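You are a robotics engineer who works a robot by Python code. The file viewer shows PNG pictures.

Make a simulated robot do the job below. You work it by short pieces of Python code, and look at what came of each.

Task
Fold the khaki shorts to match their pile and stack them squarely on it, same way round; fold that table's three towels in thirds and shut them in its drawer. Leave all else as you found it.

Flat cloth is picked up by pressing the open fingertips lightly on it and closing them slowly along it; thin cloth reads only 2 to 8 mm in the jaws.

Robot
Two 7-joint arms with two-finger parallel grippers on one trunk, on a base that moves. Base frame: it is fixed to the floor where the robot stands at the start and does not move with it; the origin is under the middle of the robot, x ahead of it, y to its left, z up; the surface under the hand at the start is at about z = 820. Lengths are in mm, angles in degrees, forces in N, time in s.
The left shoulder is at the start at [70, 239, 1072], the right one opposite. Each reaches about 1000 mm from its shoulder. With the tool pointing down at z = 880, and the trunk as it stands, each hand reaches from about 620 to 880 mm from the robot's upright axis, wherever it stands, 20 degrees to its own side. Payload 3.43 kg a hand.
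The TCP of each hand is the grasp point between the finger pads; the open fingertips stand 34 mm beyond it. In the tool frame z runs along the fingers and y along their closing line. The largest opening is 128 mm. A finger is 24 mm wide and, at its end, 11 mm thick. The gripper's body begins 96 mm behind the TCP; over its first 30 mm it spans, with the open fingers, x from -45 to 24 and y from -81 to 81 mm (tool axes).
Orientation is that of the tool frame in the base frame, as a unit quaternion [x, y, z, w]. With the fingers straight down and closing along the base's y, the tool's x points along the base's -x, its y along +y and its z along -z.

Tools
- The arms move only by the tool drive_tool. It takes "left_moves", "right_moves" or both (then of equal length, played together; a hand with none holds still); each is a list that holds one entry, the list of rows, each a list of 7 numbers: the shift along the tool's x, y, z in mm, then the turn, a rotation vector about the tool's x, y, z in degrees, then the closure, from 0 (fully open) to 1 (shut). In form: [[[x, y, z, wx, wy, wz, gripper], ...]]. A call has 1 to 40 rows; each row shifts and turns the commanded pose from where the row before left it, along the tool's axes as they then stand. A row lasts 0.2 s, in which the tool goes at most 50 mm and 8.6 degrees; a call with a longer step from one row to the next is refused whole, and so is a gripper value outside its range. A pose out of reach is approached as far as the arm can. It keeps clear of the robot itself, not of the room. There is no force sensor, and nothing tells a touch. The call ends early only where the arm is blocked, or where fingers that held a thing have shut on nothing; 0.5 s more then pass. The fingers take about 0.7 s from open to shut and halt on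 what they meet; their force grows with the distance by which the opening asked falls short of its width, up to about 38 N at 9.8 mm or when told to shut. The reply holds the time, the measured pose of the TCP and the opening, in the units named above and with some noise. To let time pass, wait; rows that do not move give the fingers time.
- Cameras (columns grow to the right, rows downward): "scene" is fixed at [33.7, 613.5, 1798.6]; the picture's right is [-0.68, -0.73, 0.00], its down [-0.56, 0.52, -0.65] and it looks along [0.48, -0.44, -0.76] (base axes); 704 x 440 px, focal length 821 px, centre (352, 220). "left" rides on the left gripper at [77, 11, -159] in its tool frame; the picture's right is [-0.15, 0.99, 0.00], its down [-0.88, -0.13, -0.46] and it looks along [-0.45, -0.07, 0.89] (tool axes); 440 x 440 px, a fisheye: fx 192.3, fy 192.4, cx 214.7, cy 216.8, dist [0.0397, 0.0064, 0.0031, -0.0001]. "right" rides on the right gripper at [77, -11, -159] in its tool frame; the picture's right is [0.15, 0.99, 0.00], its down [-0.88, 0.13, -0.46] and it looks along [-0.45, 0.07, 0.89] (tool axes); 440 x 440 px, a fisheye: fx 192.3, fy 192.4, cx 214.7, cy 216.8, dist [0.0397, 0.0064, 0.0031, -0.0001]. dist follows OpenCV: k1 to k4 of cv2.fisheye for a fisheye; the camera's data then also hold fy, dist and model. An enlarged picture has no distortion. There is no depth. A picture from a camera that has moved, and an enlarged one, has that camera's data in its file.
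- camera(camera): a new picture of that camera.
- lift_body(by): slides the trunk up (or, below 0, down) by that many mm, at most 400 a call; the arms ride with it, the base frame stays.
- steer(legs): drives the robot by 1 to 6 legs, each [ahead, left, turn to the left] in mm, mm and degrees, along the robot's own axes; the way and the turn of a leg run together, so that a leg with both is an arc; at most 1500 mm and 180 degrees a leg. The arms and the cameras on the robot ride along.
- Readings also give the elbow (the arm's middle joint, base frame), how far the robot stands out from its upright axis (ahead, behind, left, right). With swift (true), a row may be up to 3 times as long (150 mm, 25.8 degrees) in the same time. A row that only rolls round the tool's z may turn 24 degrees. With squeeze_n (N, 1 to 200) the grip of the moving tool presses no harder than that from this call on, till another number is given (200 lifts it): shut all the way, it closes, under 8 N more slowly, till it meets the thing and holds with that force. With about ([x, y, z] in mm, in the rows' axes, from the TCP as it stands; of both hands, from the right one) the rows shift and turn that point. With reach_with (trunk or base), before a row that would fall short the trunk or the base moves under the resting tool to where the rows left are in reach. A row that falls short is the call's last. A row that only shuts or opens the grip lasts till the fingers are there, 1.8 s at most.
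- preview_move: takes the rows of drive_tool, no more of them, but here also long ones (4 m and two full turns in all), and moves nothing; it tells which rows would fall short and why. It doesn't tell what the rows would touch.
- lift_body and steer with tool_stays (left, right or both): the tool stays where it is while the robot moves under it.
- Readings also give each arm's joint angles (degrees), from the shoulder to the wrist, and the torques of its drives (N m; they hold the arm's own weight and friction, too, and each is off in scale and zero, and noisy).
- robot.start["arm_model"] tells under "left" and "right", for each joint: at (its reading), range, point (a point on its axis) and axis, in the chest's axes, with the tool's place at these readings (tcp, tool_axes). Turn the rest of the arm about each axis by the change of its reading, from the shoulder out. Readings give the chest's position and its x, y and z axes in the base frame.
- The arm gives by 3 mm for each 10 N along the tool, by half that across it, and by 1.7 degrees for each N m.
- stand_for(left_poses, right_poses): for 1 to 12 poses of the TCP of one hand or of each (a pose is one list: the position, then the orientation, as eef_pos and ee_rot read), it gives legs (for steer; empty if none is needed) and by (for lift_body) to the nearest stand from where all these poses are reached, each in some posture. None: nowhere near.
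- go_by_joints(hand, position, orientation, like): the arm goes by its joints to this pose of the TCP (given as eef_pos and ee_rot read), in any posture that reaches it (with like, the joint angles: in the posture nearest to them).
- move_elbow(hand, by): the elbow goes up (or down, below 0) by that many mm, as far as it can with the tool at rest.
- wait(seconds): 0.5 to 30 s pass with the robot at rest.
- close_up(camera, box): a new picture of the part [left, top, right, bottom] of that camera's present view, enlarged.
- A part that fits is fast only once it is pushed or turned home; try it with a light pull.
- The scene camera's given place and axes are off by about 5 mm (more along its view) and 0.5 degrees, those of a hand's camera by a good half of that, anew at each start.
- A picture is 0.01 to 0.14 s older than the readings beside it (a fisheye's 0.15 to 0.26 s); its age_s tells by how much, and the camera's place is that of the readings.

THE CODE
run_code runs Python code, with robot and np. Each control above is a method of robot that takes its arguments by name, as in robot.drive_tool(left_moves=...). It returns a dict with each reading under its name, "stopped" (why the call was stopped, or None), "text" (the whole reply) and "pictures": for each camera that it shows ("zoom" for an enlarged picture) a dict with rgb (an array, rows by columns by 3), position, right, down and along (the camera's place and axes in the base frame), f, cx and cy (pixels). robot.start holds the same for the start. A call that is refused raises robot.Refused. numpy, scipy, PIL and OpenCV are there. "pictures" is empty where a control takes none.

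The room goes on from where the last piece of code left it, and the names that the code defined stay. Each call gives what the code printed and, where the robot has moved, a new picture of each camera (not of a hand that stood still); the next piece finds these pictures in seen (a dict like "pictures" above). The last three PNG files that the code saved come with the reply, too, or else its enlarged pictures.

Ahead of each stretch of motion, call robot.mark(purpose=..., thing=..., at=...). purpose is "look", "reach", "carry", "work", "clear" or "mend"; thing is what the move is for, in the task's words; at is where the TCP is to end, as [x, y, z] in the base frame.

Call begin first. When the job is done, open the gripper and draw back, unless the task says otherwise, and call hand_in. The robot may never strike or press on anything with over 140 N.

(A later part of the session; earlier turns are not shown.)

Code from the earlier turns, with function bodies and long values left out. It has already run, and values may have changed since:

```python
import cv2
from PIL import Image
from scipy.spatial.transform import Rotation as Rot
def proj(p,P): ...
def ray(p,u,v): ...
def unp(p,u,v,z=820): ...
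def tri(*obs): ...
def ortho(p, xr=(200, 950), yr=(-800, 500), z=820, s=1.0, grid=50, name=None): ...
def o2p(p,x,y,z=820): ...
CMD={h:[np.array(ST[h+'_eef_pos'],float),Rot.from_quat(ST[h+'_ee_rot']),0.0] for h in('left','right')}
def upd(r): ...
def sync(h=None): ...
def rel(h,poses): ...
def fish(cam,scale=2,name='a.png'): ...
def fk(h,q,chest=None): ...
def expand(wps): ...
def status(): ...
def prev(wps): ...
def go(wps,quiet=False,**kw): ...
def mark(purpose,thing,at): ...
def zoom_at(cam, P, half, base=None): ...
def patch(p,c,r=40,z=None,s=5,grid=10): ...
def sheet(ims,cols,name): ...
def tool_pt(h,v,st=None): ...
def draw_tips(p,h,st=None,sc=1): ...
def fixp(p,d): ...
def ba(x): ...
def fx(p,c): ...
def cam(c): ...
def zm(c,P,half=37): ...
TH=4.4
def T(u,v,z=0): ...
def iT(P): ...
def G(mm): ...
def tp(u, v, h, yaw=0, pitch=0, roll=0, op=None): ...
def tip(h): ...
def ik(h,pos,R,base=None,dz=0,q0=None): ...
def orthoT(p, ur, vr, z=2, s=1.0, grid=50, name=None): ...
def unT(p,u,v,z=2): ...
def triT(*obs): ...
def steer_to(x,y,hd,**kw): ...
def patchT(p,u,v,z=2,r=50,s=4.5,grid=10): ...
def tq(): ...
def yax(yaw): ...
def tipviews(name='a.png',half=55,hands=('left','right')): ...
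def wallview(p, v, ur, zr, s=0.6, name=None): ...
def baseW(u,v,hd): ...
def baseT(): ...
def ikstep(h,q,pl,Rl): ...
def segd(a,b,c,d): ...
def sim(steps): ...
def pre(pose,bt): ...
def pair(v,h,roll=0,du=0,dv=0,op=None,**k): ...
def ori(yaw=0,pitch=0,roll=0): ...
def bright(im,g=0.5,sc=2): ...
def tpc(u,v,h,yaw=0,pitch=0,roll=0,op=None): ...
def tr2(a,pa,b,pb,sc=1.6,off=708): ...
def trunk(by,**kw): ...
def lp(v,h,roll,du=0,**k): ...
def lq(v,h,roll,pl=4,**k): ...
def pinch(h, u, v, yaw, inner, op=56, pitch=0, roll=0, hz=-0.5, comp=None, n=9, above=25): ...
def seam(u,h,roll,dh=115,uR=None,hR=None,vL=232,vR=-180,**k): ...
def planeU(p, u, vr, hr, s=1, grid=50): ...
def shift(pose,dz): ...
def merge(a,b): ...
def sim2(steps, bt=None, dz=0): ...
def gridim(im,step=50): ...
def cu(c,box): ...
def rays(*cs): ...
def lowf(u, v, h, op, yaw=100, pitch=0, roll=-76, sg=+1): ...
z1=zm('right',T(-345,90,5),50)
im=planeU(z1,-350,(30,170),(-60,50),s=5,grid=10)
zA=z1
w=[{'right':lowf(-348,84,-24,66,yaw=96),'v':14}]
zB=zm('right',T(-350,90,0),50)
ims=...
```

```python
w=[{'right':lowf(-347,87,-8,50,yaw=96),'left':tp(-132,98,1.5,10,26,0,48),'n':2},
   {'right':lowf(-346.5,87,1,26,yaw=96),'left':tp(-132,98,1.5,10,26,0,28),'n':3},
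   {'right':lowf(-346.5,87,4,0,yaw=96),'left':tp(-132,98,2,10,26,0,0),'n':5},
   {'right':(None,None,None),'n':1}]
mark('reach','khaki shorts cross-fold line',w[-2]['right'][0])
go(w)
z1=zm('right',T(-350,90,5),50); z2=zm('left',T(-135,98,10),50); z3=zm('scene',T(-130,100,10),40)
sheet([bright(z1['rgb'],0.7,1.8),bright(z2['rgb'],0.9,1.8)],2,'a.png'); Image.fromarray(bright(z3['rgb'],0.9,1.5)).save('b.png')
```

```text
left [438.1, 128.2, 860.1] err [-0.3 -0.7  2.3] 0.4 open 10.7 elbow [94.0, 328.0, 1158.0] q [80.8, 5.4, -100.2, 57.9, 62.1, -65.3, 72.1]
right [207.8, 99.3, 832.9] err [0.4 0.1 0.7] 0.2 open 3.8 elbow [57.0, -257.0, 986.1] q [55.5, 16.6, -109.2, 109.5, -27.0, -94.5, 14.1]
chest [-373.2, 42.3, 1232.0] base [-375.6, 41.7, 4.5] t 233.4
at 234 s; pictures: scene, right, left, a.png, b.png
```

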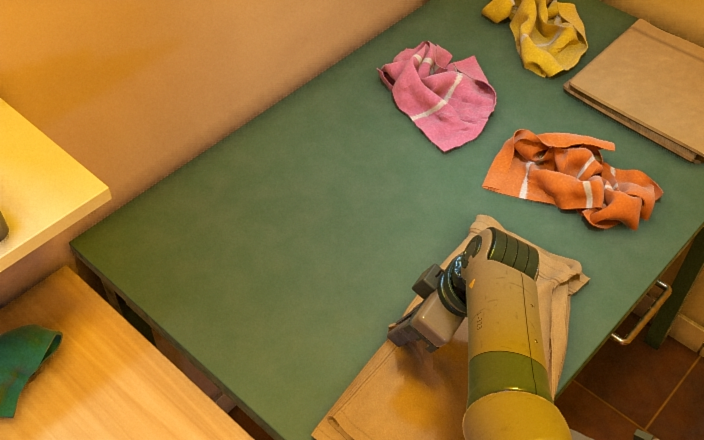

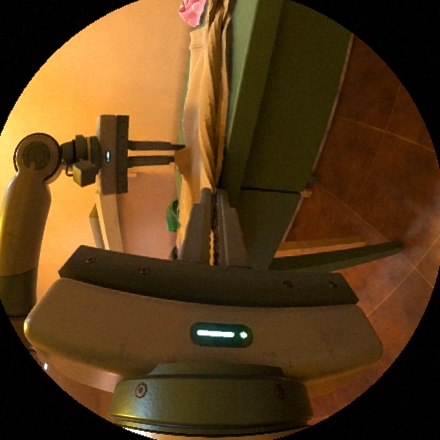

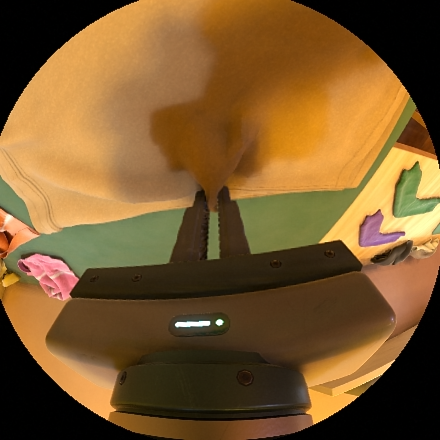

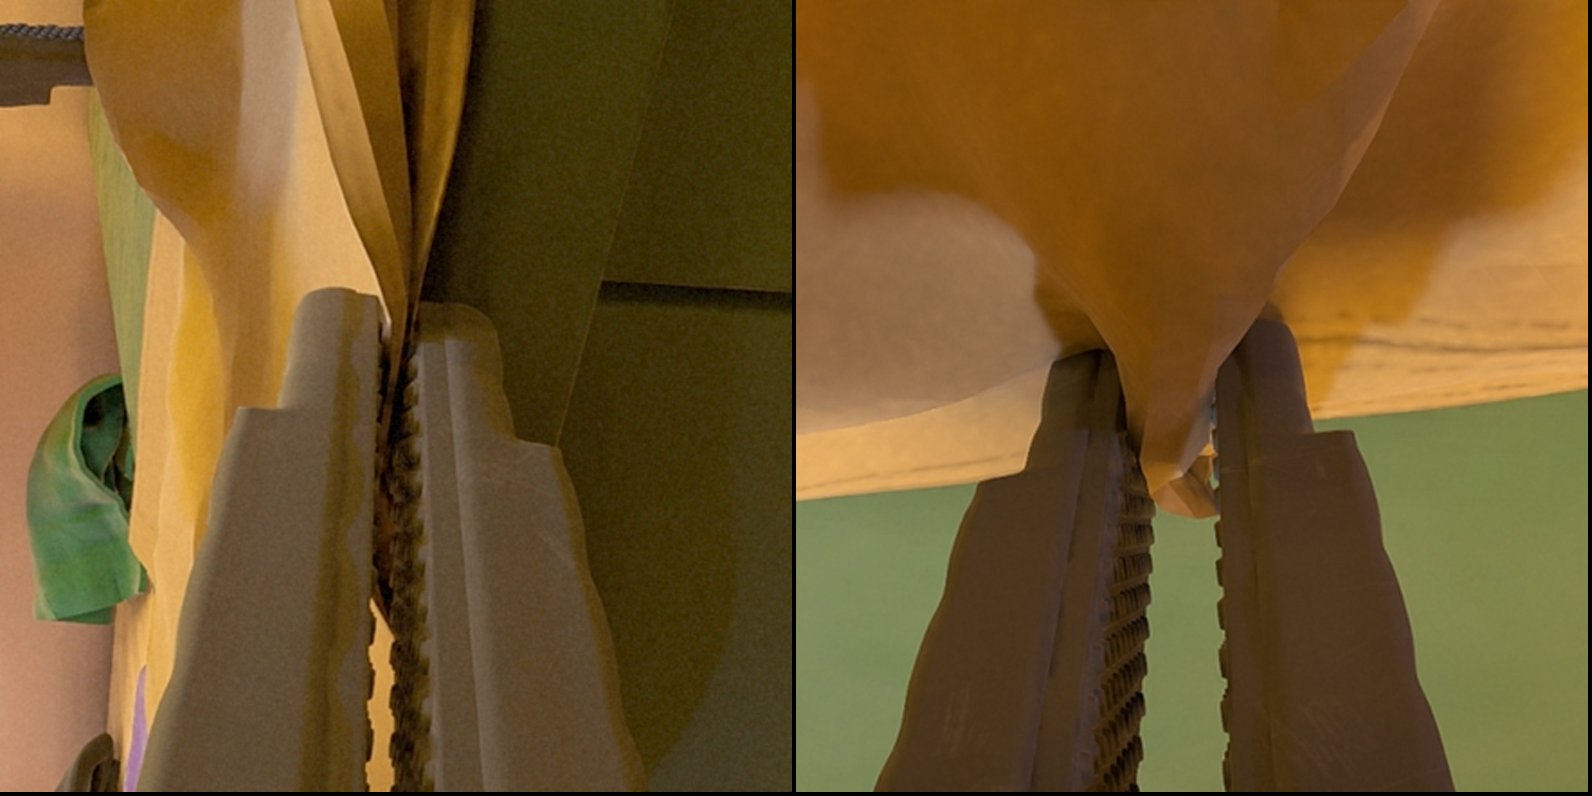

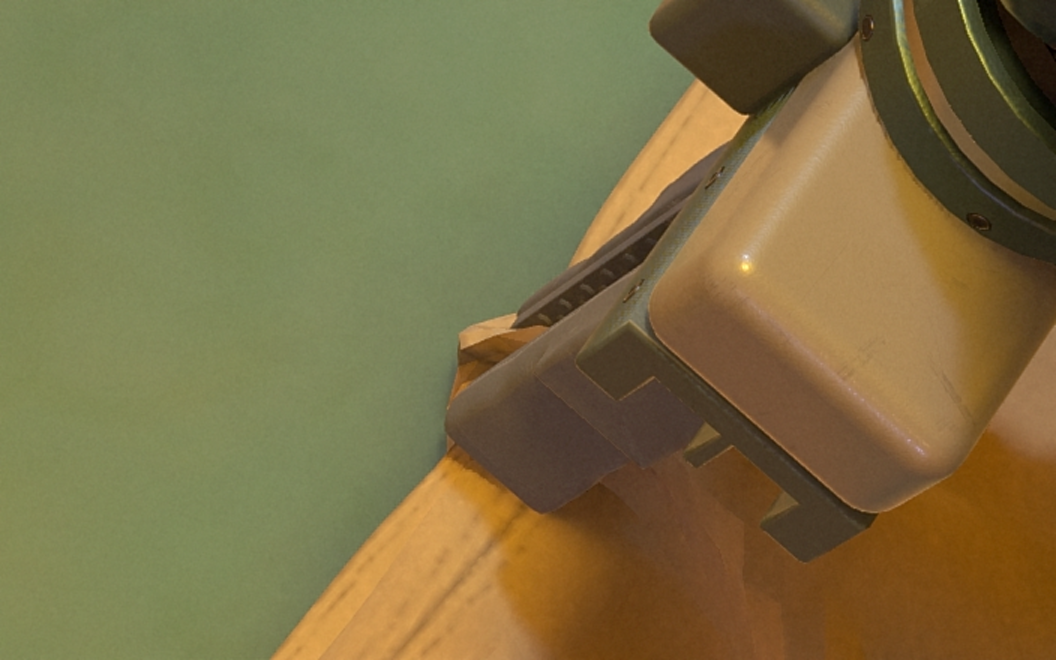

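```python
print(robot.start['text'][:1500])
def oriF(hd,tilt,spin):
    # fingers toward heading hd (table frame), tilt from straight down; spin 0: camera below/behind, 90: camera on the right, 180: camera on top
    R=ori(hd+TH,tilt,0); return R*Rot.from_euler('z',-spin,degrees=True)
def tf(u,v,h,hd,tilt,spin,op=None):
    R=oriF(hd,tilt,spin); return (T(u,v,h)-R.apply([0,0,34]),R,None if op is None else G(op))
print(np.degrees((oriF(6,76,90).inv()*CMD['right'][1]).magnitude()))
def Lp(u,v,h,yaw,pitch,roll): return tpc(u,v,h,yaw,pitch,roll)
lift=[{'left':tpc(-130,98,100,8,27,-3),'right':tf(-345,90,112,6,72,95),'v':35},
      {'left':tpc(-120,100,350,8,30,-18),'right':tf(-333,80,368,6,62,130),'v':45}]
lay=[{'left':tpc(-31,-760,300,-5,30,-30),'right':tf(-245,-760,318,-25,65,170)},
     {'left':tpc(-31,-765,268,-5,30,-30),'right':tf(-245,-765,286,-25,65,170)},
     {'left':tpc(-31,-650,160,-2,28,-40),'right':tf(-245,-645,175,-15,68,175)},
     {'left':tpc(-31,-522,40,0,25,-50),'right':tf(-245,-508,50,-5,72,180)}]
for bt in [(-810,-300,-28),(-800,-260,-35)]:
    print('---',bt); sim([('arms',lift),('base',bt),('arms',lay)])
```

```text
clock: 0.0
left_eef_pos: [561.7, 382.0, 1015.7]
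left_ee_rot: [0.0, 1.0, 0.0, -0.002]
left_opening: 127.9
left_joint angles: [122.0, 57.4, -106.4, 101.4, 108.6, -97.5, 42.8]
left_joint torques: [19.05, -8.25, 10.27, -2.8, -0.08, -0.14, 0.19]
left_elbow: [293.0, 584.0, 1201.0]
right_eef_pos: [436.3, -69.6, 963.2]
right_ee_rot: [0.0, 1.0, 0.0, -0.001]
right_opening: 127.9
right_joint angles: [101.5, 27.0, -80.4, 124.9, 106.8, -96.1, 99.7]
right_joint torques: [31.77, -2.21, 13.3, -2.2, 0.05, 0.04, -0.17]
right_elbow: [457.0, -405.0, 1156.0]
trunk travel left (down, up): [-552.0, 388.0]
robot x, y, heading: [2.6, -3.1, 0.1]
stands out: [620.0, 300.0, 660.0, 470.0]
chest position: [4.2, 1.2, 1071.6]
chest axes: [[1.0, 0.0, -0.0039], [0.0, 1.0, -0.0011], [0.0039, 0.0011, 1.0]]
2.5043712605568857e-14
--- (-810, -300, -28)
  gap 101 vmin -329 | l e0 q[87, 10, -97, 66, 66, -69, 71] el[-467, 351, 385] | r e0 q[65, 17, -102, 123, -11, -102, 1] el[-516, -263, 225]
  gap 82 vmin -334 | l e0 q[101, 16, -84, 69, 78, -73, 67] el[-483, 398, 496] | r e0 q[97, 18, -82, 128, 40, -105, -36] el[-480, -270, 467]
base (-810, -300, -28) {'left': array([ -51.4, -673.7,  350. ]), 'right': array([-248.7, -591.1,  368. ])}
  gap 82 vmin -990 | l e0 q[96, 6, -85, 57, 69, -63, 86] el[-252, -311, 456] | r e0 q[101, 39, -99, 127, 30, -81, -76] el[-668, -926, 470]
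  gap 95 vmin -993 | l e0 q[94, 6, -87, 57, 67, -61, 87] el[-252, -314, 439] | r e0 q[98, 39, -101, 127, 25, -81, -75] el[-668, -929, 450]
  gap 98 vmin -986 | l e0 q[82, 27, -88, 85, 52, -50, 106] el[-210, -160, 358] | r e0 q[86, 28, -110, 129, 5, -85, -72] el[-599, -886, 369]
  gap 102 vmin -935 | l e0 q[65, 45, -86, 94, 38, -30, 112] el[-240, -20, 275] | r e0 q[72, 13, -120, 118, -15, -86, -71] el[-542, -796, 262]
--- (-800, -260, -35)
  gap 101 vmin -329 | l e0 q[87, 10, -97, 66, 66, -69, 71] el[-467, 351, 385] | r e0 q[65, 17, -102, 123, -11, -102, 1] el[-516, -263, 225]
  gap 82 vmin -334 | l e0 q[101, 16, -84, 69, 78, -73, 67] el[-483, 398, 496] | r e0 q[97, 18, -82, 128, 40, -105, -36] el[-480, -270, 467]
base (-800, -260, -35) {'left': array([ -92.3, -723.2,  350. ]), 'right': array([-278.1, -617.1,  368. ])}
  gap 81 vmin -953 | l e0 q[96, 12, -86, 60, 67, -65, 91] el[-227, -304, 457] | r e0 q[100, 35, -99, 121, 30, -73, -80] el[-710, -888, 470]
  gap 95 vmin -956 | l e0 q[94, 11, -87, 59, 65, -63, 92] el[-227, -308, 440] | r e0 q[97, 36, -101, 120, 26, -72, -79] el[-710, -891, 449]
  gap 98 vmin -951 | l e0 q[83, 33, -88, 88, 49, -53, 112] el[-181, -156, 361] | r e0 q[85, 27, -108, 124, 5, -76, -76] el[-653, -861, 365]
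  gap 102 vmin -914 | l e0 q[64, 50, -85, 98, 30, -33, 122] el[-206, -12, 280] | r e0 q[71, 14, -117, 116, -17, -77, -75] el[-598, -786, 256]
at 234 s; pictures: none, as the robot has not moved
```

```python
lift=[{'left':tpc(-130,98,100,8,27,-3),'right':tf(-345,90,112,6,72,95),'v':35},
      {'left':tpc(-120,110,300,10,30,-15),'right':tf(-333,85,318,8,62,125),'v':45},
      {'left':tpc(-125,200,350,25,33,-30),'right':tf(-315,105,368,18,62,150),'v':45}]
lay=[{'left':tpc(-31,-760,300,-8,35,-38),'right':tf(-245,-760,318,-25,65,170)},
     {'left':tpc(-31,-765,268,-8,35,-38),'right':tf(-245,-765,286,-25,65,170)},
     {'left':tpc(-31,-650,160,-4,30,-44),'right':tf(-245,-645,175,-18,68,175)},
     {'left':tpc(-31,-522,40,0,25,-50),'right':tf(-245,-508,50,-10,72,180)}]
for bt in [(-760,-90,-55),(-740,-80,-62),(-720,-100,-60)]:
    print('---',bt); sim([('arms',lift),('base',bt),('arms',lay)])
```

```text
--- (-760, -90, -55)
  gap 101 vmin -329 | l e0 q[87, 10, -97, 66, 66, -69, 71] el[-467, 351, 385] | r e0 q[65, 17, -102, 123, -11, -102, 1] el[-516, -263, 225]
  gap 82 vmin -338 | l e0 q[99, 17, -87, 71, 74, -73, 71] el[-480, 401, 476] | r e0 q[93, 18, -86, 130, 33, -103, -30] el[-477, -273, 430]
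  gap 76 vmin -368 | l e0 q[100, 30, -84, 86, 67, -70, 93] el[-514, 498, 477] | r e0 q[103, 23, -89, 126, 41, -85, -61] el[-496, -304, 499]
base (-760, -90, -55) {'left': array([-173.4, -705.5,  350. ]), 'right': array([-360.1, -604. ,  368. ])}
  gap 79 vmin -780 | l e0 q[94, 23, -86, 61, 54, -61, 105] el[-180, -268, 438] | r e0 q[99, 23, -100, 92, 40, -40, -101] el[-801, -696, 467]
  gap 86 vmin -785 | l e0 q[91, 22, -87, 60, 52, -59, 107] el[-182, -272, 421] | r e0 q[96, 24, -100, 91, 36, -39, -99] el[-800, -699, 444]
  gap 92 vmin -765 | l e0 q[81, 41, -88, 88, 39, -55, 126] el[-118, -143, 355] | r e0 q[81, 22, -99, 103, 10, -45, -93] el[-791, -692, 341]
  gap 101 vmin -751 | l e0 q[63, 56, -86, 101, 19, -44, 143] el[-110, -12, 292] | r e0 q[64, 16, -102, 103, -15, -47, -91] el[-772, -643, 215]
--- (-740, -80, -62)
  gap 101 vmin -329 | l e0 q[87, 10, -97, 66, 66, -69, 71] el[-467, 351, 385] | r e0 q[65, 17, -102, 123, -11, -102, 1] el[-516, -263, 225]
  gap 82 vmin -338 | l e0 q[99, 17, -87, 71, 74, -73, 71] el[-480, 401, 476] | r e0 q[93, 18, -86, 130, 33, -103, -30] el[-477, -273, 430]
  gap 76 vmin -368 | l e0 q[100, 30, -84, 86, 67, -70, 93] el[-514, 498, 477] | r e0 q[103, 23, -89, 126, 41, -85, -61] el[-496, -304, 499]
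base (-740, -80, -62) {'left': array([-232.5, -762.2,  350. ]), 'right': array([-405.4, -638.7,  368. ])}
  gap 77 vmin -780 | l e0 q[94, 33, -87, 71, 51, -66, 111] el[-139, -269, 437] | r e0 q[99, 16, -101, 87, 43, -35, -104] el[-802, -664, 472]
  gap 86 vmin -785 | l e0 q[92, 32, -88, 70, 49, -64, 113] el[-140, -272, 421] | r e0 q[96, 16, -101, 86, 39, -34, -103] el[-802, -667, 448]
  gap 92 vmin -760 | l e0 q[80, 50, -88, 95, 36, -59, 131] el[-85, -149, 360] | r e0 q[81, 16, -99, 99, 13, -41, -97] el[-802, -663, 337]
  gap 101 vmin -722 | l e0 q[62, 65, -87, 108, 14, -47, 151] el[-77, -23, 310] | r e0 q[62, 12, -100, 101, -13, -41, -96] el[-792, -613, 205]
--- (-720, -100, -60)
  gap 101 vmin -329 | l e0 q[87, 10, -97, 66, 66, -69, 71] el[-467, 351, 385] | r e0 q[65, 17, -102, 123, -11, -102, 1] el[-516, -263, 225]
  gap 82 vmin -338 | l e0 q[99, 17, -87, 71, 74, -73, 71] el[-480, 401, 476] | r e0 q[93, 18, -86, 130, 33, -103, -30] el[-477, -273, 430]
  gap 76 vmin -368 | l e0 q[100, 30, -84, 86, 67, -70, 93] el[-514, 498, 477] | r e0 q[103, 23, -89, 126, 41, -85, -61] el[-496, -304, 499]
base (-720, -100, -60) {'left': array([-189.1, -764.1,  350. ]), 'right': array([-366.2, -646.7,  368. ])}
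  gap 78 vmin -780 | l e0 q[94, 32, -87, 76, 50, -68, 115] el[-115, -271, 439] | r e0 q[99, 22, -100, 95, 39, -40, -100] el[-800, -697, 470]
  gap 86 vmin -785 | l e0 q[92, 32, -88, 76, 48, -66, 117] el[-116, -275, 422] | r e0 q[96, 22, -100, 95, 35, -39, -99] el[-800, -700, 446]
  gap 92 vmin -766 | l e0 q[80, 49, -89, 100, 35, -61, 134] el[-65, -154, 359] | r e0 q[81, 20, -100, 106, 10, -46, -93] el[-790, -694, 339]
  gap 101 vmin -752 | l e0 q[62, 64, -89, 112, 12, -50, 153] el[-60, -26, 307] | r e0 q[63, 15, -103, 107, -16, -47, -93] el[-773, -644, 209]
at 234 s; pictures: none, as the robot has not moved
```

```python
lift1=[{'left':tpc(-131,98,40,10,26,0),'right':tf(-348,88,48,6,75,92),'v':14},
      {'left':tpc(-130,98,130,8,27,-4),'right':tf(-345,90,143,6,71,100),'v':26},
      {'left':tpc(-120,105,310,9,30,-14),'right':tf(-335,90,326,7,64,128),'v':32}]
prev(lift1)
mark('carry','khaki shorts',lift1[-1]['right'][0])
go(lift1)
ps=cam('scene'); pl=cam('left'); pr=cam('right')
Image.fromarray(zm('scene',T(-200,90,200),150)['rgb']).resize((1408,880),Image.LANCZOS).save('a.png')
sheet([cv2.resize(pl['rgb'],(800,800),interpolation=cv2.INTER_CUBIC),cv2.resize(pr['rgb'],(800,800),interpolation=cv2.INTER_CUBIC)],2,'b.png')
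```

```text
14 rows: every row is in reach
left [445.7, 144.4, 1158.0] err [-0.4  0.9 -0.6] 0.2 open 9.9 elbow [79.0, 404.0, 1309.0] q [100.3, 15.7, -87.7, 70.9, 75.0, -73.5, 70.4]
right [220.9, 103.5, 1160.2] err [-0.2  0.5 -0.7] 0.2 open 3.8 elbow [134.9, -252.0, 1264.0] q [94.2, 17.1, -87.8, 130.2, 32.1, -104.7, -30.7]
chest [-371.7, 42.9, 1231.6] base [-375.6, 41.7, 4.5] t 237.7
at 238 s; pictures: scene, right, left, a.png, b.png
```

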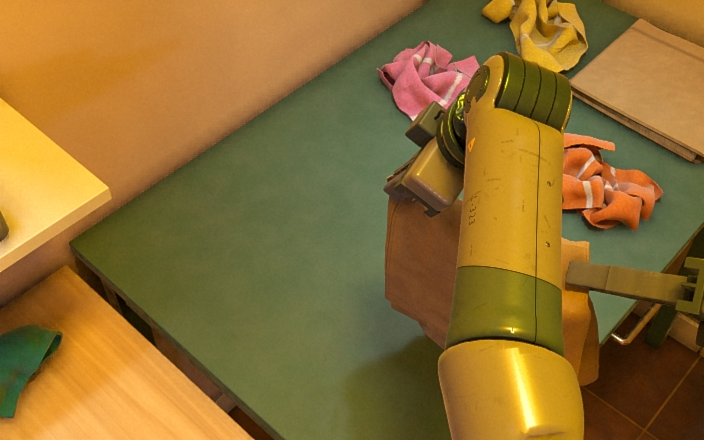

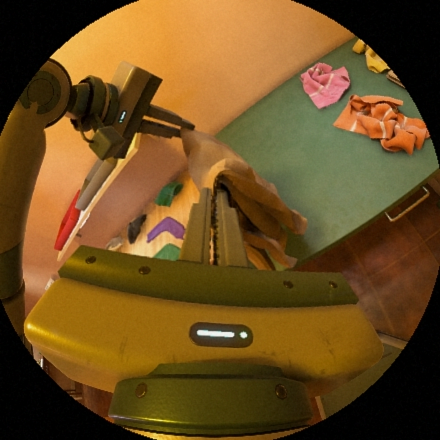

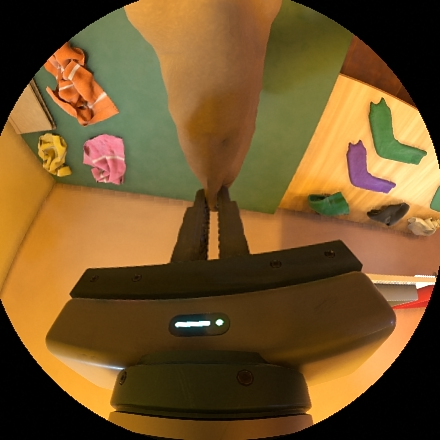

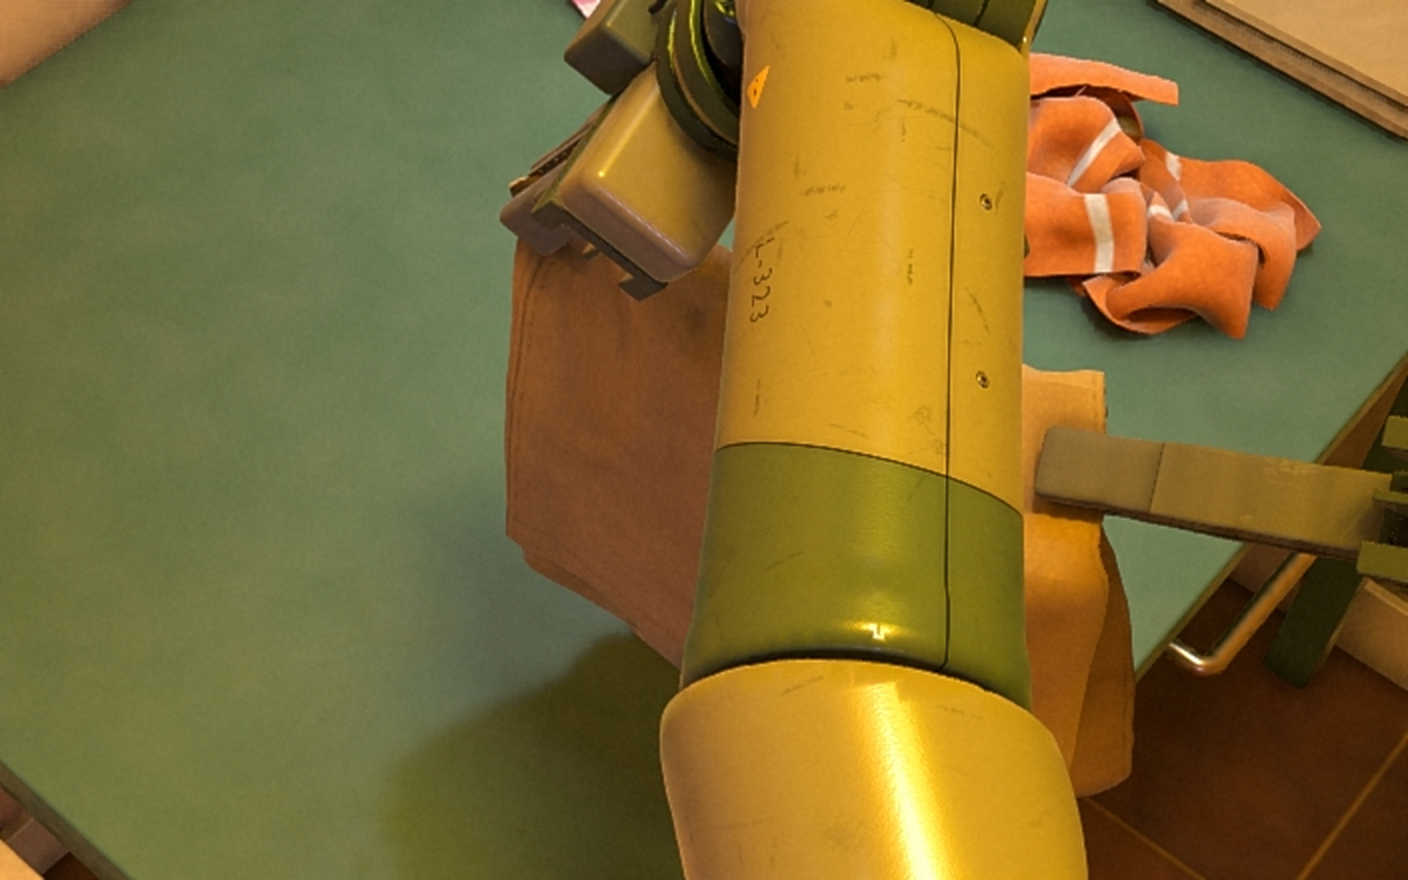

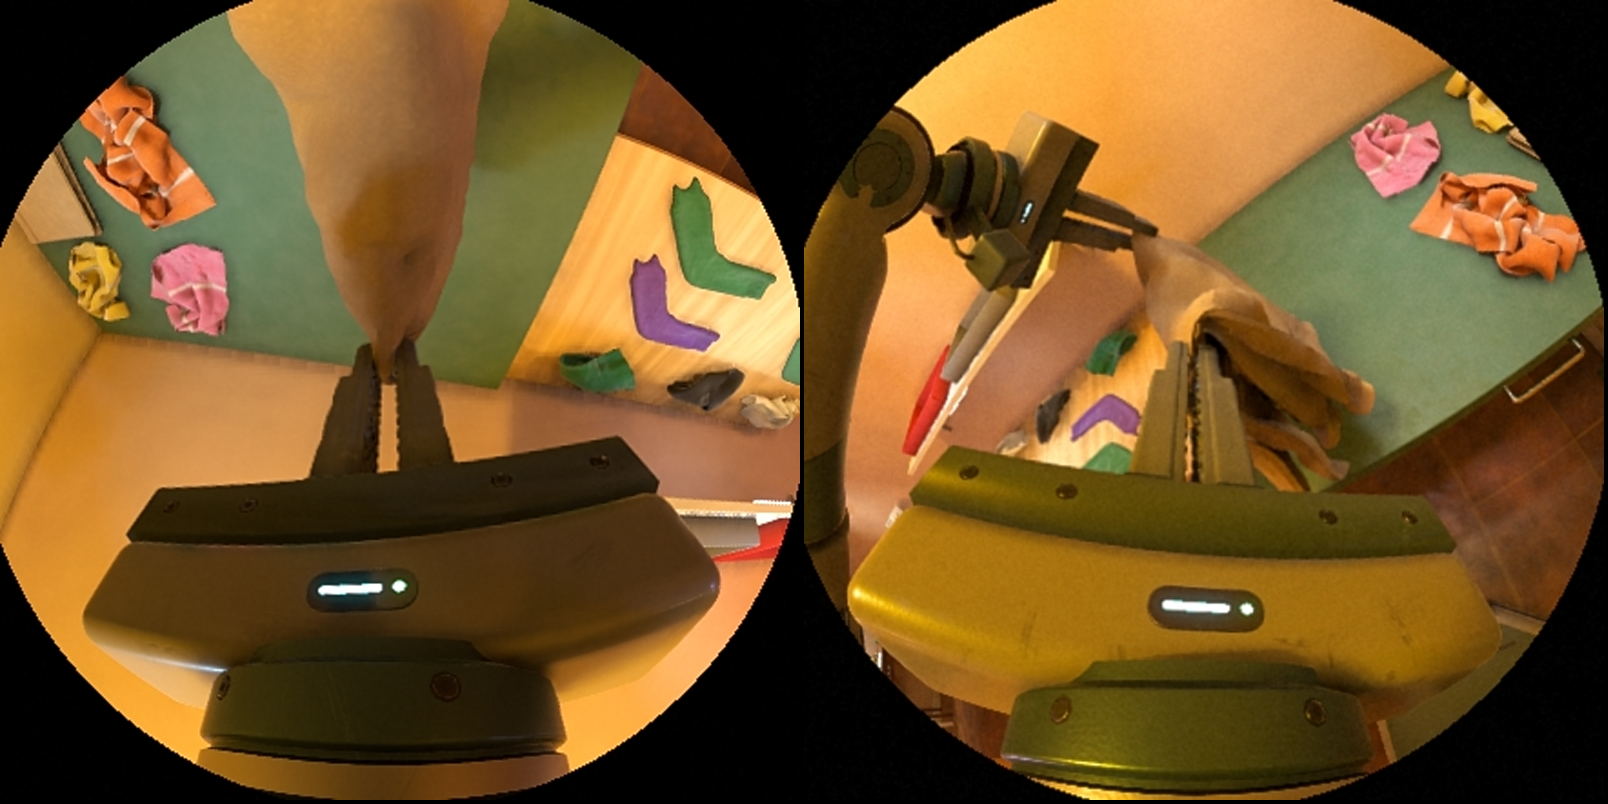

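```python
z1=cu('right',[190,140,320,270]); z2=cu('right',[195,150,265,220])
sheet([bright(z1['rgb'],0.7,1.9),bright(z2['rgb'],0.7,1.9)],2,'a.png')
print(iT(np.array(z1['position'])))
```

```text
[-474.8   19.3  458.2]
at 241 s; pictures: a.png
```

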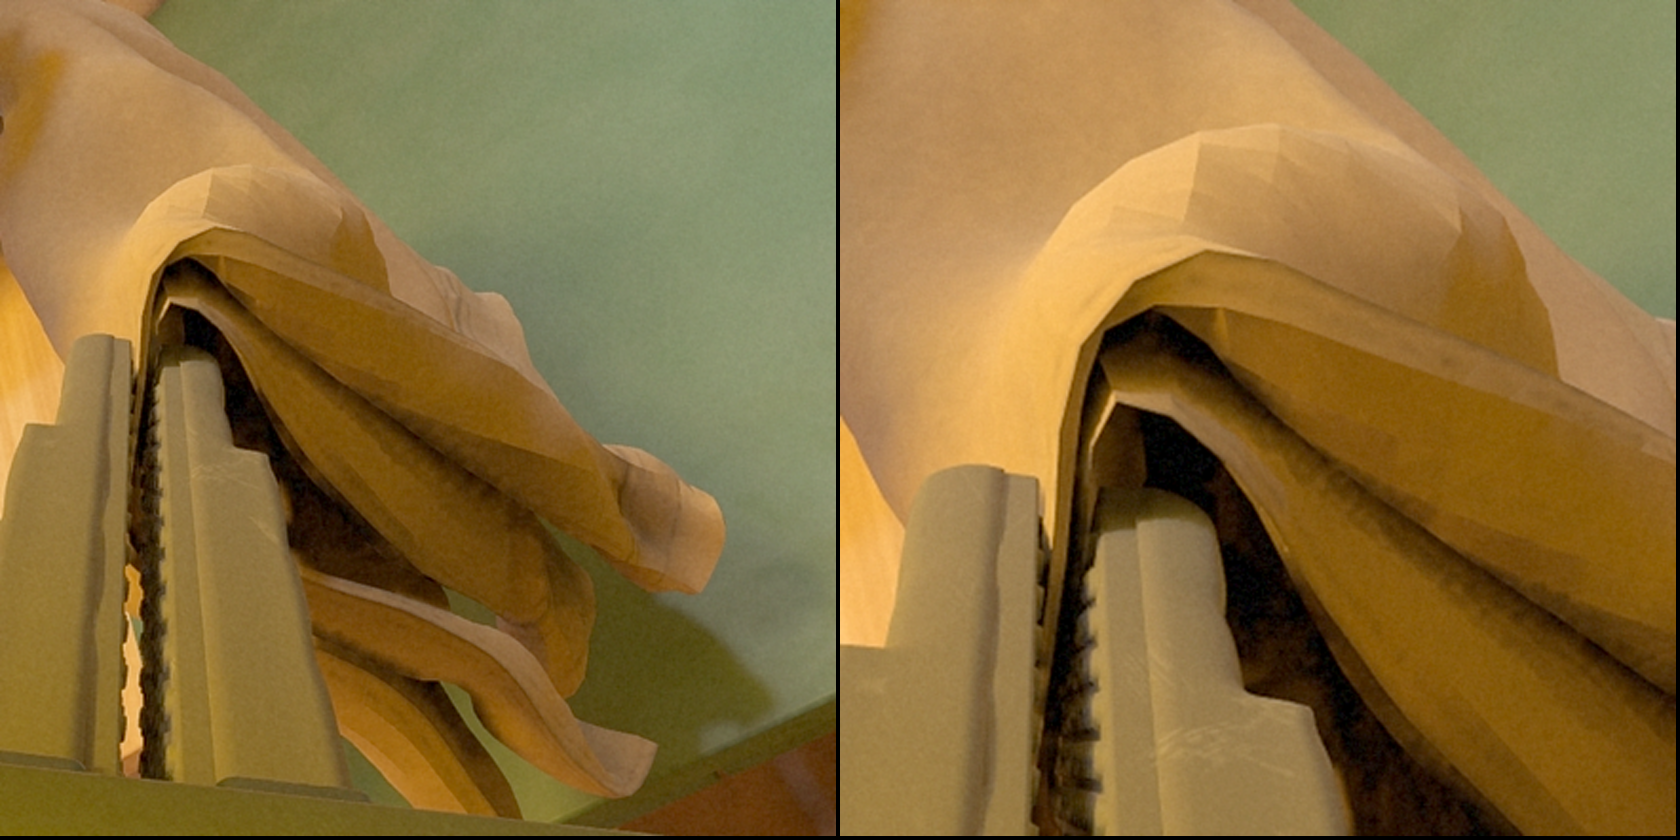

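```python
l2=[{'left':tpc(-125,190,355,23,33,-30),'right':tf(-319,103,372,18,63,148),'v':25}]
prev(l2)
mark('carry','khaki shorts',T(-200,-650,370))
go(l2,quiet=True)
r=steer_to(*baseW(-755,-80,-56))
print(baseT(),tip('left'),tip('right'))
ps=cam('scene'); pl=cam('left'); pr=cam('right')
sheet([cv2.resize(pl['rgb'],(800,800),interpolation=cv2.INTER_CUBIC),cv2.resize(pr['rgb'],(800,800),interpolation=cv2.INTER_CUBIC)],2,'b.png')
```

```text
4 rows: every row is in reach
left [446.3, -660.2, 1199.4] err [0. 0. 0.] 0.0 open 9.0 elbow [455.0, -184.0, 1303.0] q [100.2, 29.9, -84.2, 86.1, 68.1, -69.1, 92.0]
right [242.5, -566.2, 1206.3] err [0. 0. 0.] 0.0 open 3.8 elbow [-165.0, -692.0, 1323.0] q [102.9, 23.1, -89.0, 127.9, 39.6, -86.1, -57.4]
chest [-153.0, -97.5, 1231.1] base [-155.8, -90.9, -51.8] t 246.1
(np.float64(-756.0), np.float64(-78.1), -56.2) [-191.8 -714.1  354.7] [-371.6 -601.4  370.9]
at 247 s; pictures: scene, right, left, b.png
```

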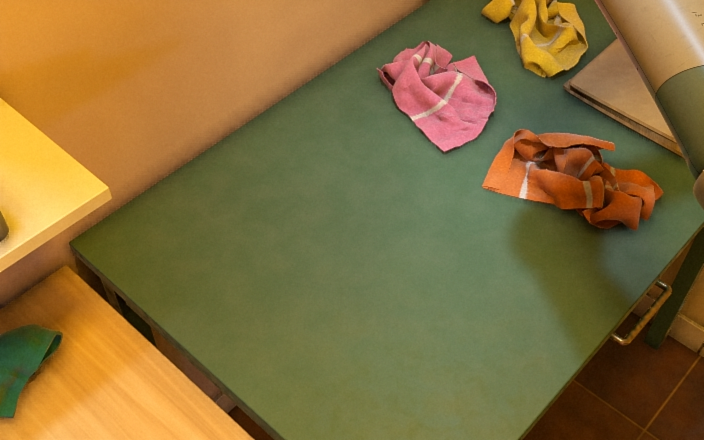

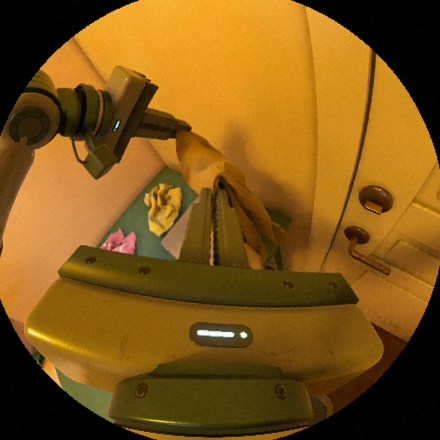

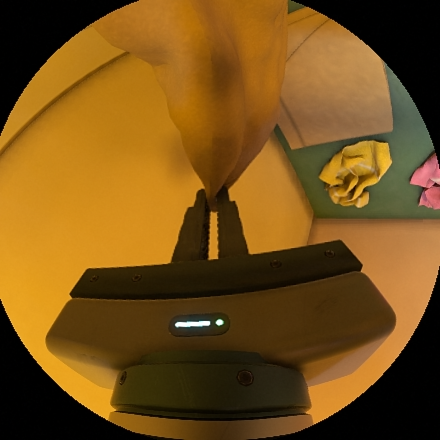

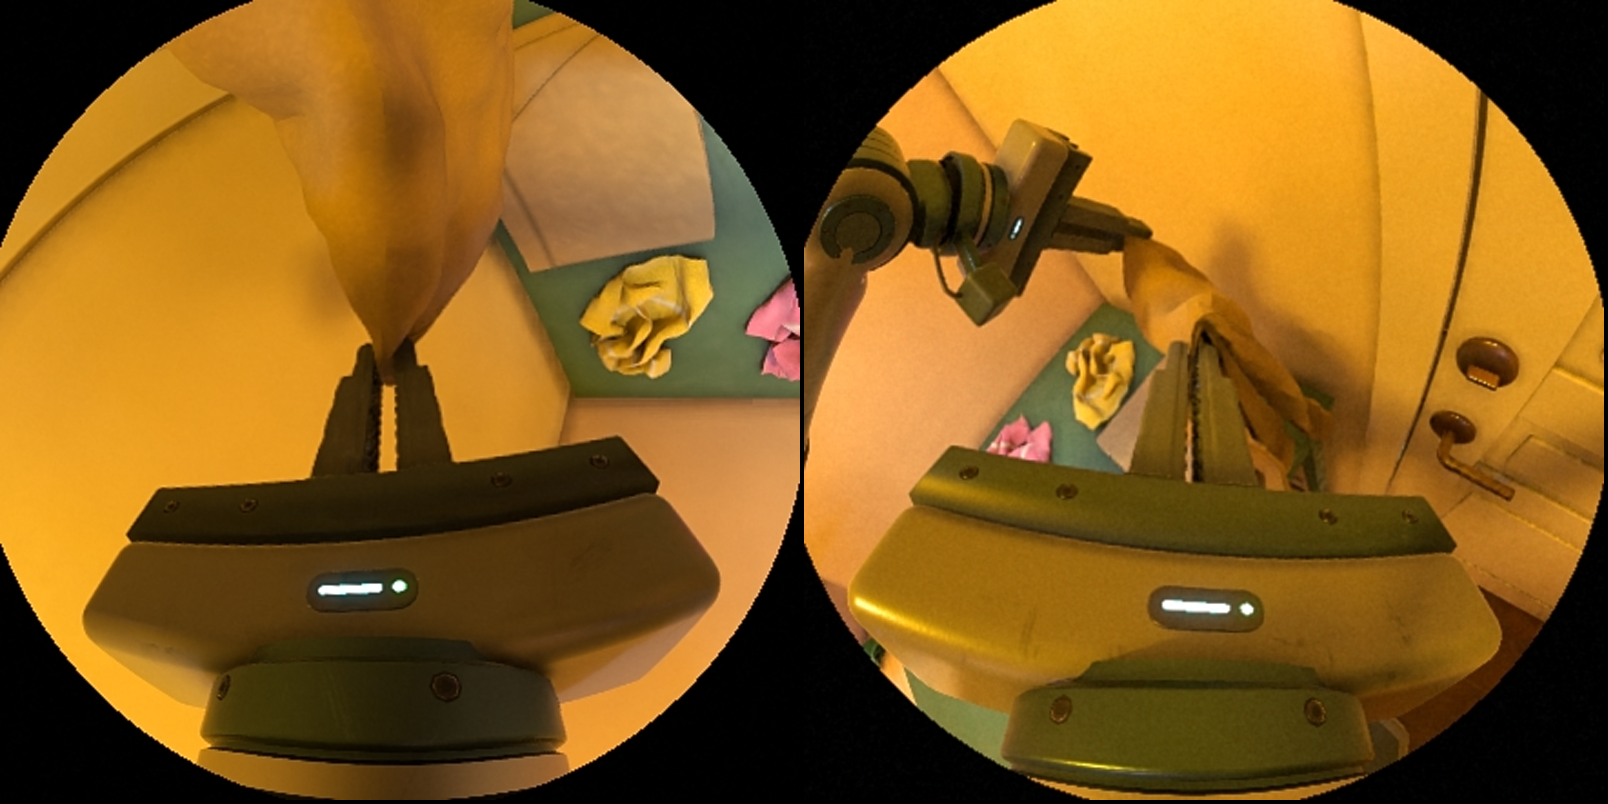

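```python
for nm,px,hs_ in [('B waist corner',(715,560),(50,65,80)),('A waist corner',(575,680),(50,65,80)),('B waist mid',(505,300),(50,65,80)),('A hem corner',(640,780),(120,135,150))]:
    print(nm,[unT(z1,px[0]/1.9,px[1]/1.9,h_).round().tolist() for h_ in hs_])
a=orthoT(pl,(-340,40),(-830,-450),z=26,s=2,grid=25); Image.fromarray(np.array(a)).save('a.png')
```

```text
B waist corner [[-297.0, 30.0, 50.0], [-303.0, 29.0, 65.0], [-310.0, 29.0, 80.0]]
A waist corner [[-313.0, 94.0, 50.0], [-319.0, 91.0, 65.0], [-325.0, 88.0, 80.0]]
B waist mid [[-140.0, 42.0, 50.0], [-152.0, 42.0, 65.0], [-164.0, 41.0, 80.0]]
A hem corner [[-376.0, 78.0, 120.0], [-381.0, 75.0, 135.0], [-385.0, 73.0, 150.0]]
at 247 s; pictures: a.png
```

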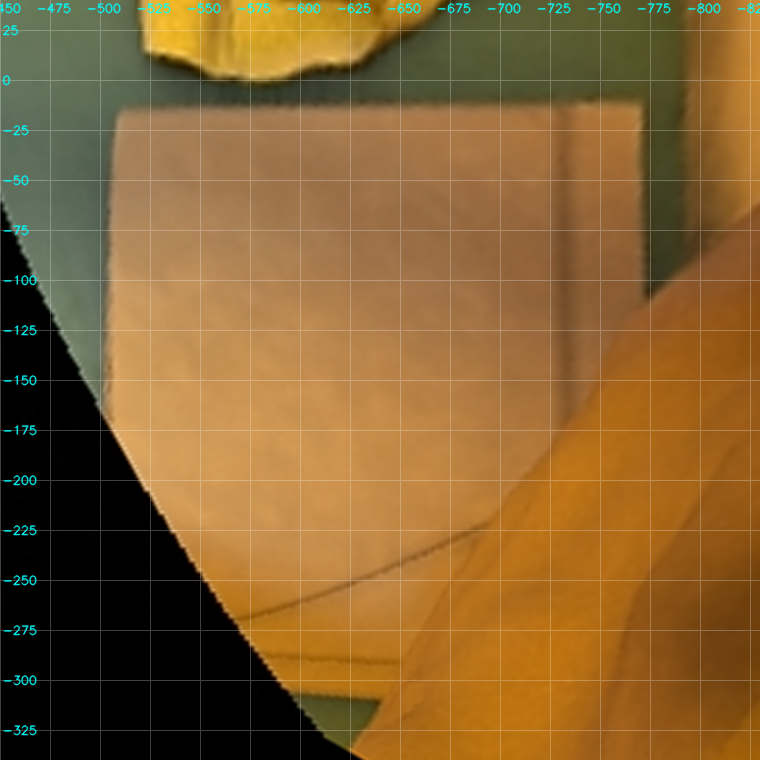

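```python
w=[{'left':tpc(-31,-745,325,-8,35,-36),'right':tf(-245,-745,340,-22,66,165),'v':30},
   {'left':tpc(-31,-764,288,-8,35,-38),'right':tf(-245,-764,302,-25,66,168),'v':15}]
sim([('arms',w)]); prev(w)
mark('carry','khaki shorts',w[-1]['right'][0])
go(w)
ps=cam('scene'); pl=cam('left'); pr=cam('right')
sheet([cv2.resize(pl['rgb'],(800,800),interpolation=cv2.INTER_CUBIC),cv2.resize(pr['rgb'],(800,800),interpolation=cv2.INTER_CUBIC)],2,'b.png')
Image.fromarray(bright(zm('scene',T(-100,-700,60),80)['rgb'],0.8,2)).save('a.png')
```

```text
gap 80 vmin -770 | l e0 q[97, 24, -87, 63, 56, -65, 104] el[-172, -260, 456] | r e0 q[100, 23, -99, 92, 43, -37, -100] el[-809, -686, 476]
  gap 86 vmin -783 | l e0 q[93, 23, -87, 60, 53, -61, 107] el[-177, -271, 433] | r e0 q[97, 23, -100, 90, 37, -38, -98] el[-803, -688, 450]
10 rows: every row is in reach
left [601.5, -700.6, 1129.9] err [ 0.2  0.2 -0. ] 0.3 open 9.0 elbow [434.0, -233.0, 1256.0] q [93.2, 23.1, -86.8, 60.9, 52.2, -61.1, 106.8]
right [377.5, -724.9, 1135.5] err [ 0.2 -0.3 -0.3] 0.4 open 3.8 elbow [-161.0, -699.0, 1274.0] q [96.8, 23.1, -99.8, 90.8, 36.1, -37.8, -97.9]
chest [-152.5, -97.9, 1230.7] base [-155.7, -90.9, -51.8] t 251.7
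at 253 s; pictures: scene, right, left, b.png, a.png
```

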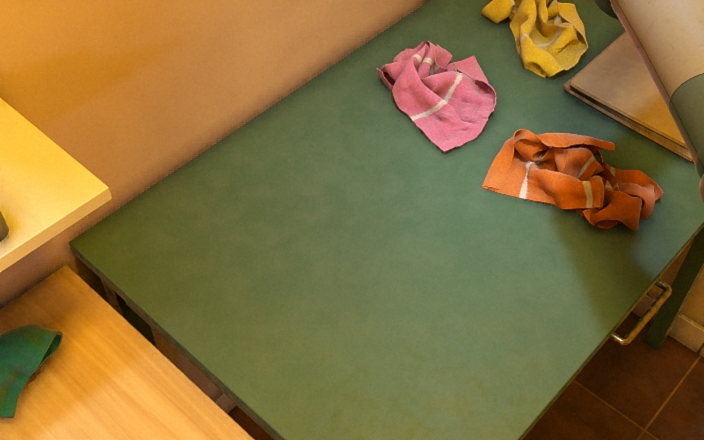

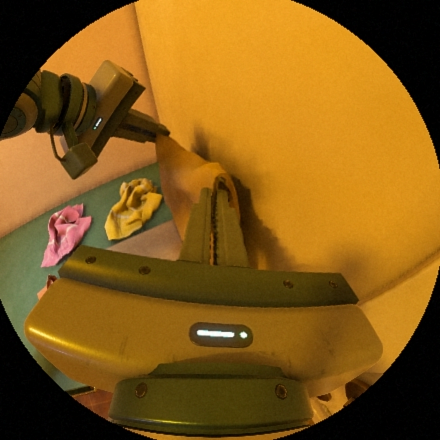

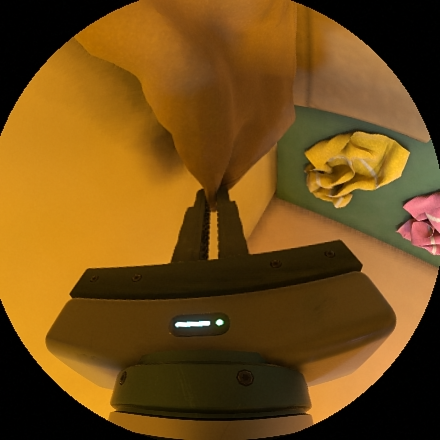

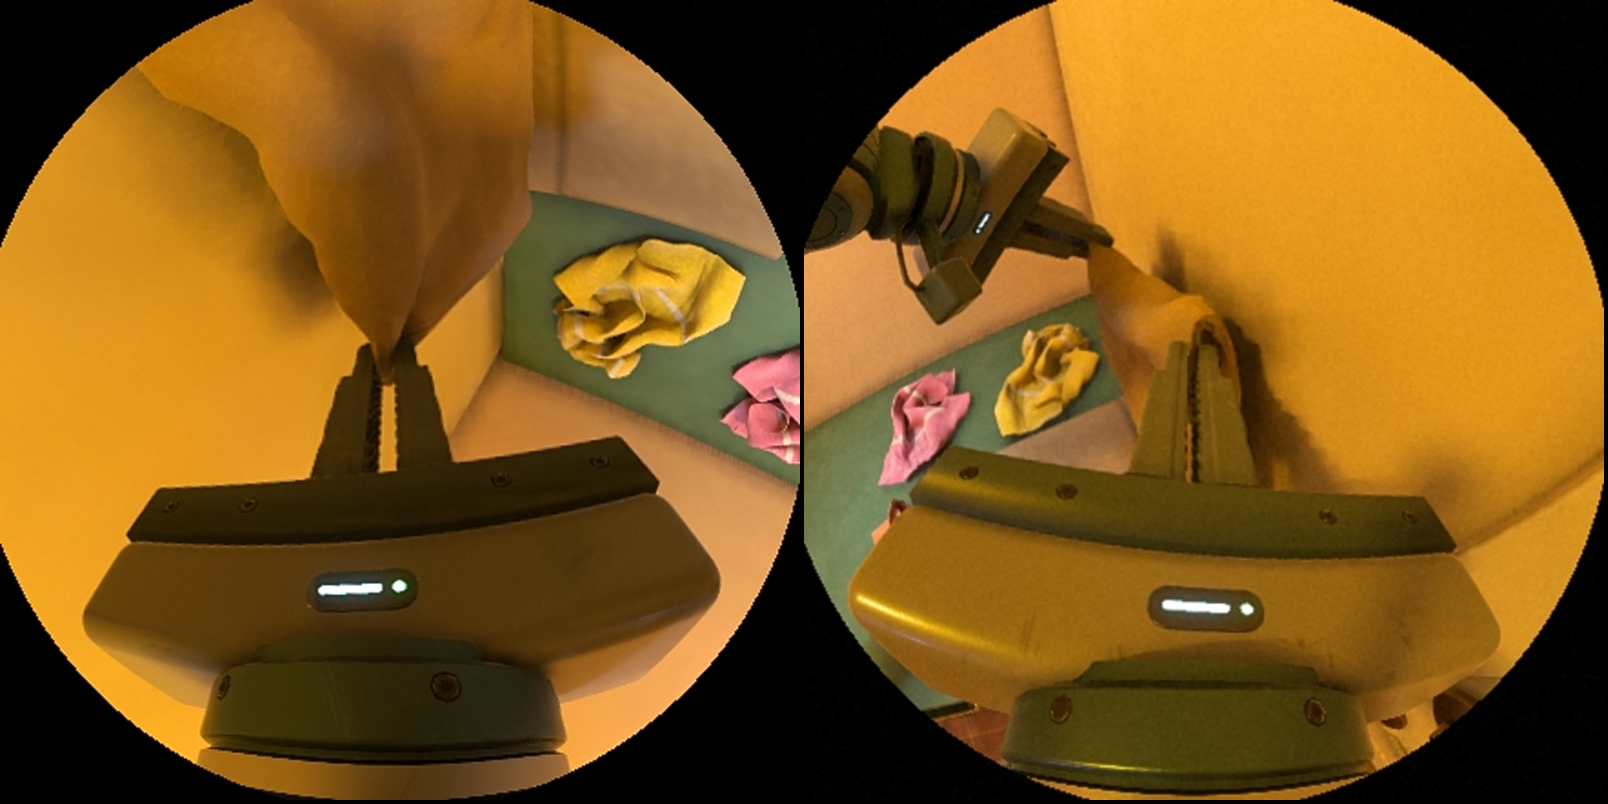

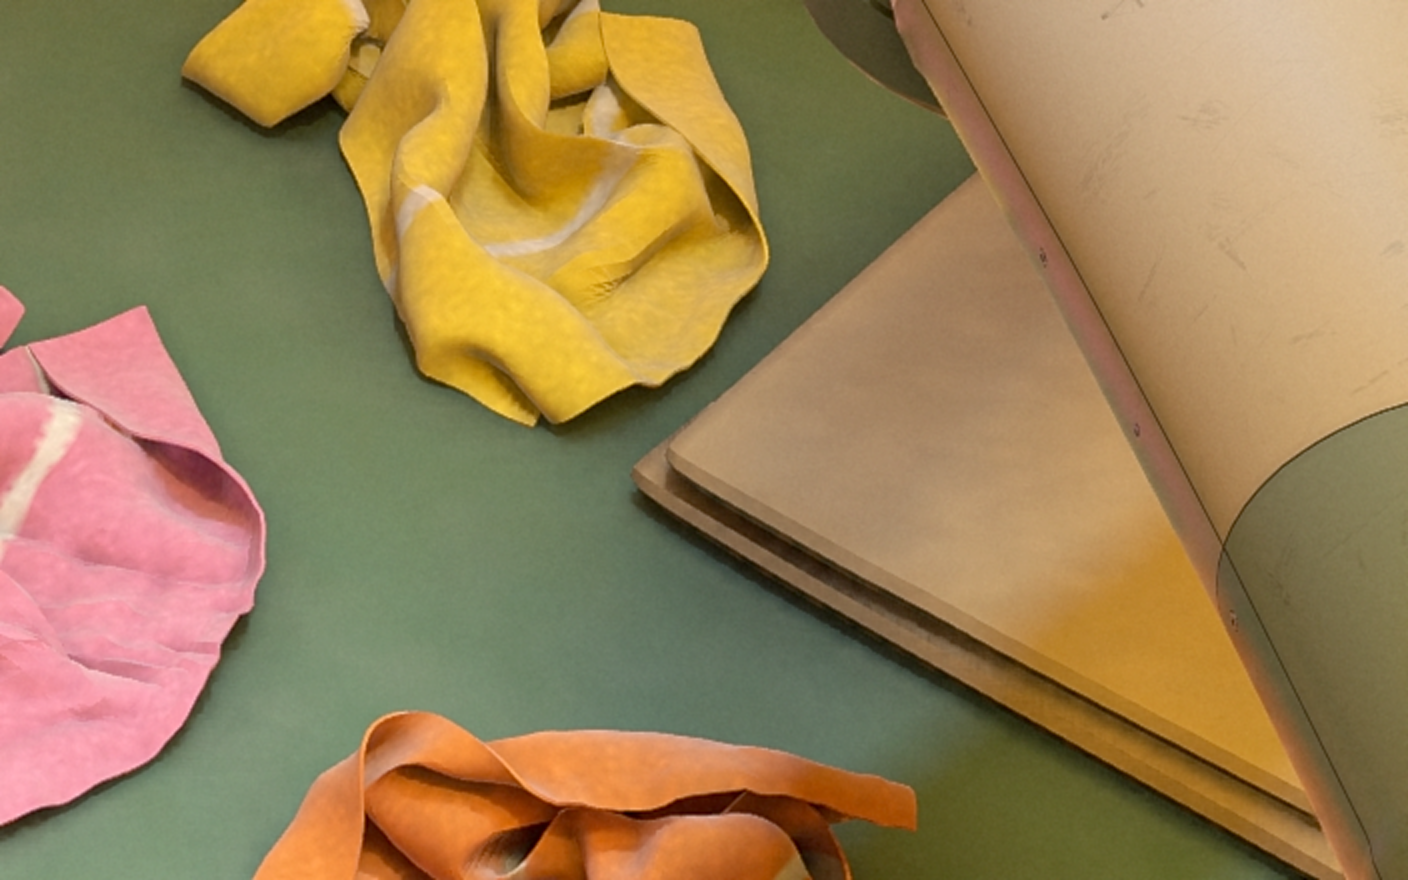

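```python
print('inner hem corner',[unT(pl,530*0.55,217*0.55,h_).round().tolist() for h_ in (110,125,140)])
w=[{'left':tpc(-31,-760,258,-8,35,-38),'right':tf(-245,-758,272,-25,66,168),'v':14},
   {'left':tpc(-31,-716,196,-6,32,-40),'right':tf(-245,-712,210,-21,67,168),'v':16},
   {'left':tpc(-31,-660,148,-4,30,-44),'right':tf(-245,-652,162,-17,68,168),'v':18}]
sim([('arms',w)]); prev(w)
mark('carry','khaki shorts',w[-1]['right'][0])
go(w)
ps=cam('scene'); pl=cam('left'); pr=cam('right')
sheet([cv2.resize(pl['rgb'],(800,800),interpolation=cv2.INTER_CUBIC),cv2.resize(pr['rgb'],(800,800),interpolation=cv2.INTER_CUBIC)],2,'b.png')
```

```text
inner hem corner [[-28.0, -738.0, 110.0], [-37.0, -734.0, 125.0], [-47.0, -729.0, 140.0]]
  gap 86 vmin -781 | l e0 q[91, 24, -87, 62, 51, -60, 109] el[-172, -266, 415] | r e0 q[94, 23, -100, 91, 32, -39, -96] el[-802, -690, 428]
  gap 89 vmin -770 | l e0 q[86, 32, -88, 74, 46, -58, 117] el[-142, -217, 380] | r e0 q[86, 23, -98, 96, 21, -39, -92] el[-804, -690, 372]
  gap 98 vmin -754 | l e0 q[80, 40, -87, 86, 38, -55, 127] el[-116, -154, 347] | r e0 q[79, 22, -97, 100, 11, -41, -90] el[-801, -682, 322]
13 rows: every row is in reach
left [595.1, -595.4, 989.2] err [ 0.5 -0.3  0. ] 0.3 open 9.0 elbow [484.0, -114.0, 1170.0] q [79.5, 40.0, -86.9, 85.7, 37.0, -55.2, 127.0]
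right [367.2, -617.4, 994.8] err [ 0.2 -0.4  0.1] 0.2 open 3.8 elbow [-159.0, -691.0, 1144.0] q [78.1, 22.3, -96.5, 100.0, 10.4, -40.5, -90.3]
chest [-152.7, -96.7, 1231.6] base [-155.7, -90.9, -51.8] t 258.4
at 258 s; pictures: scene, right, left, b.png
```

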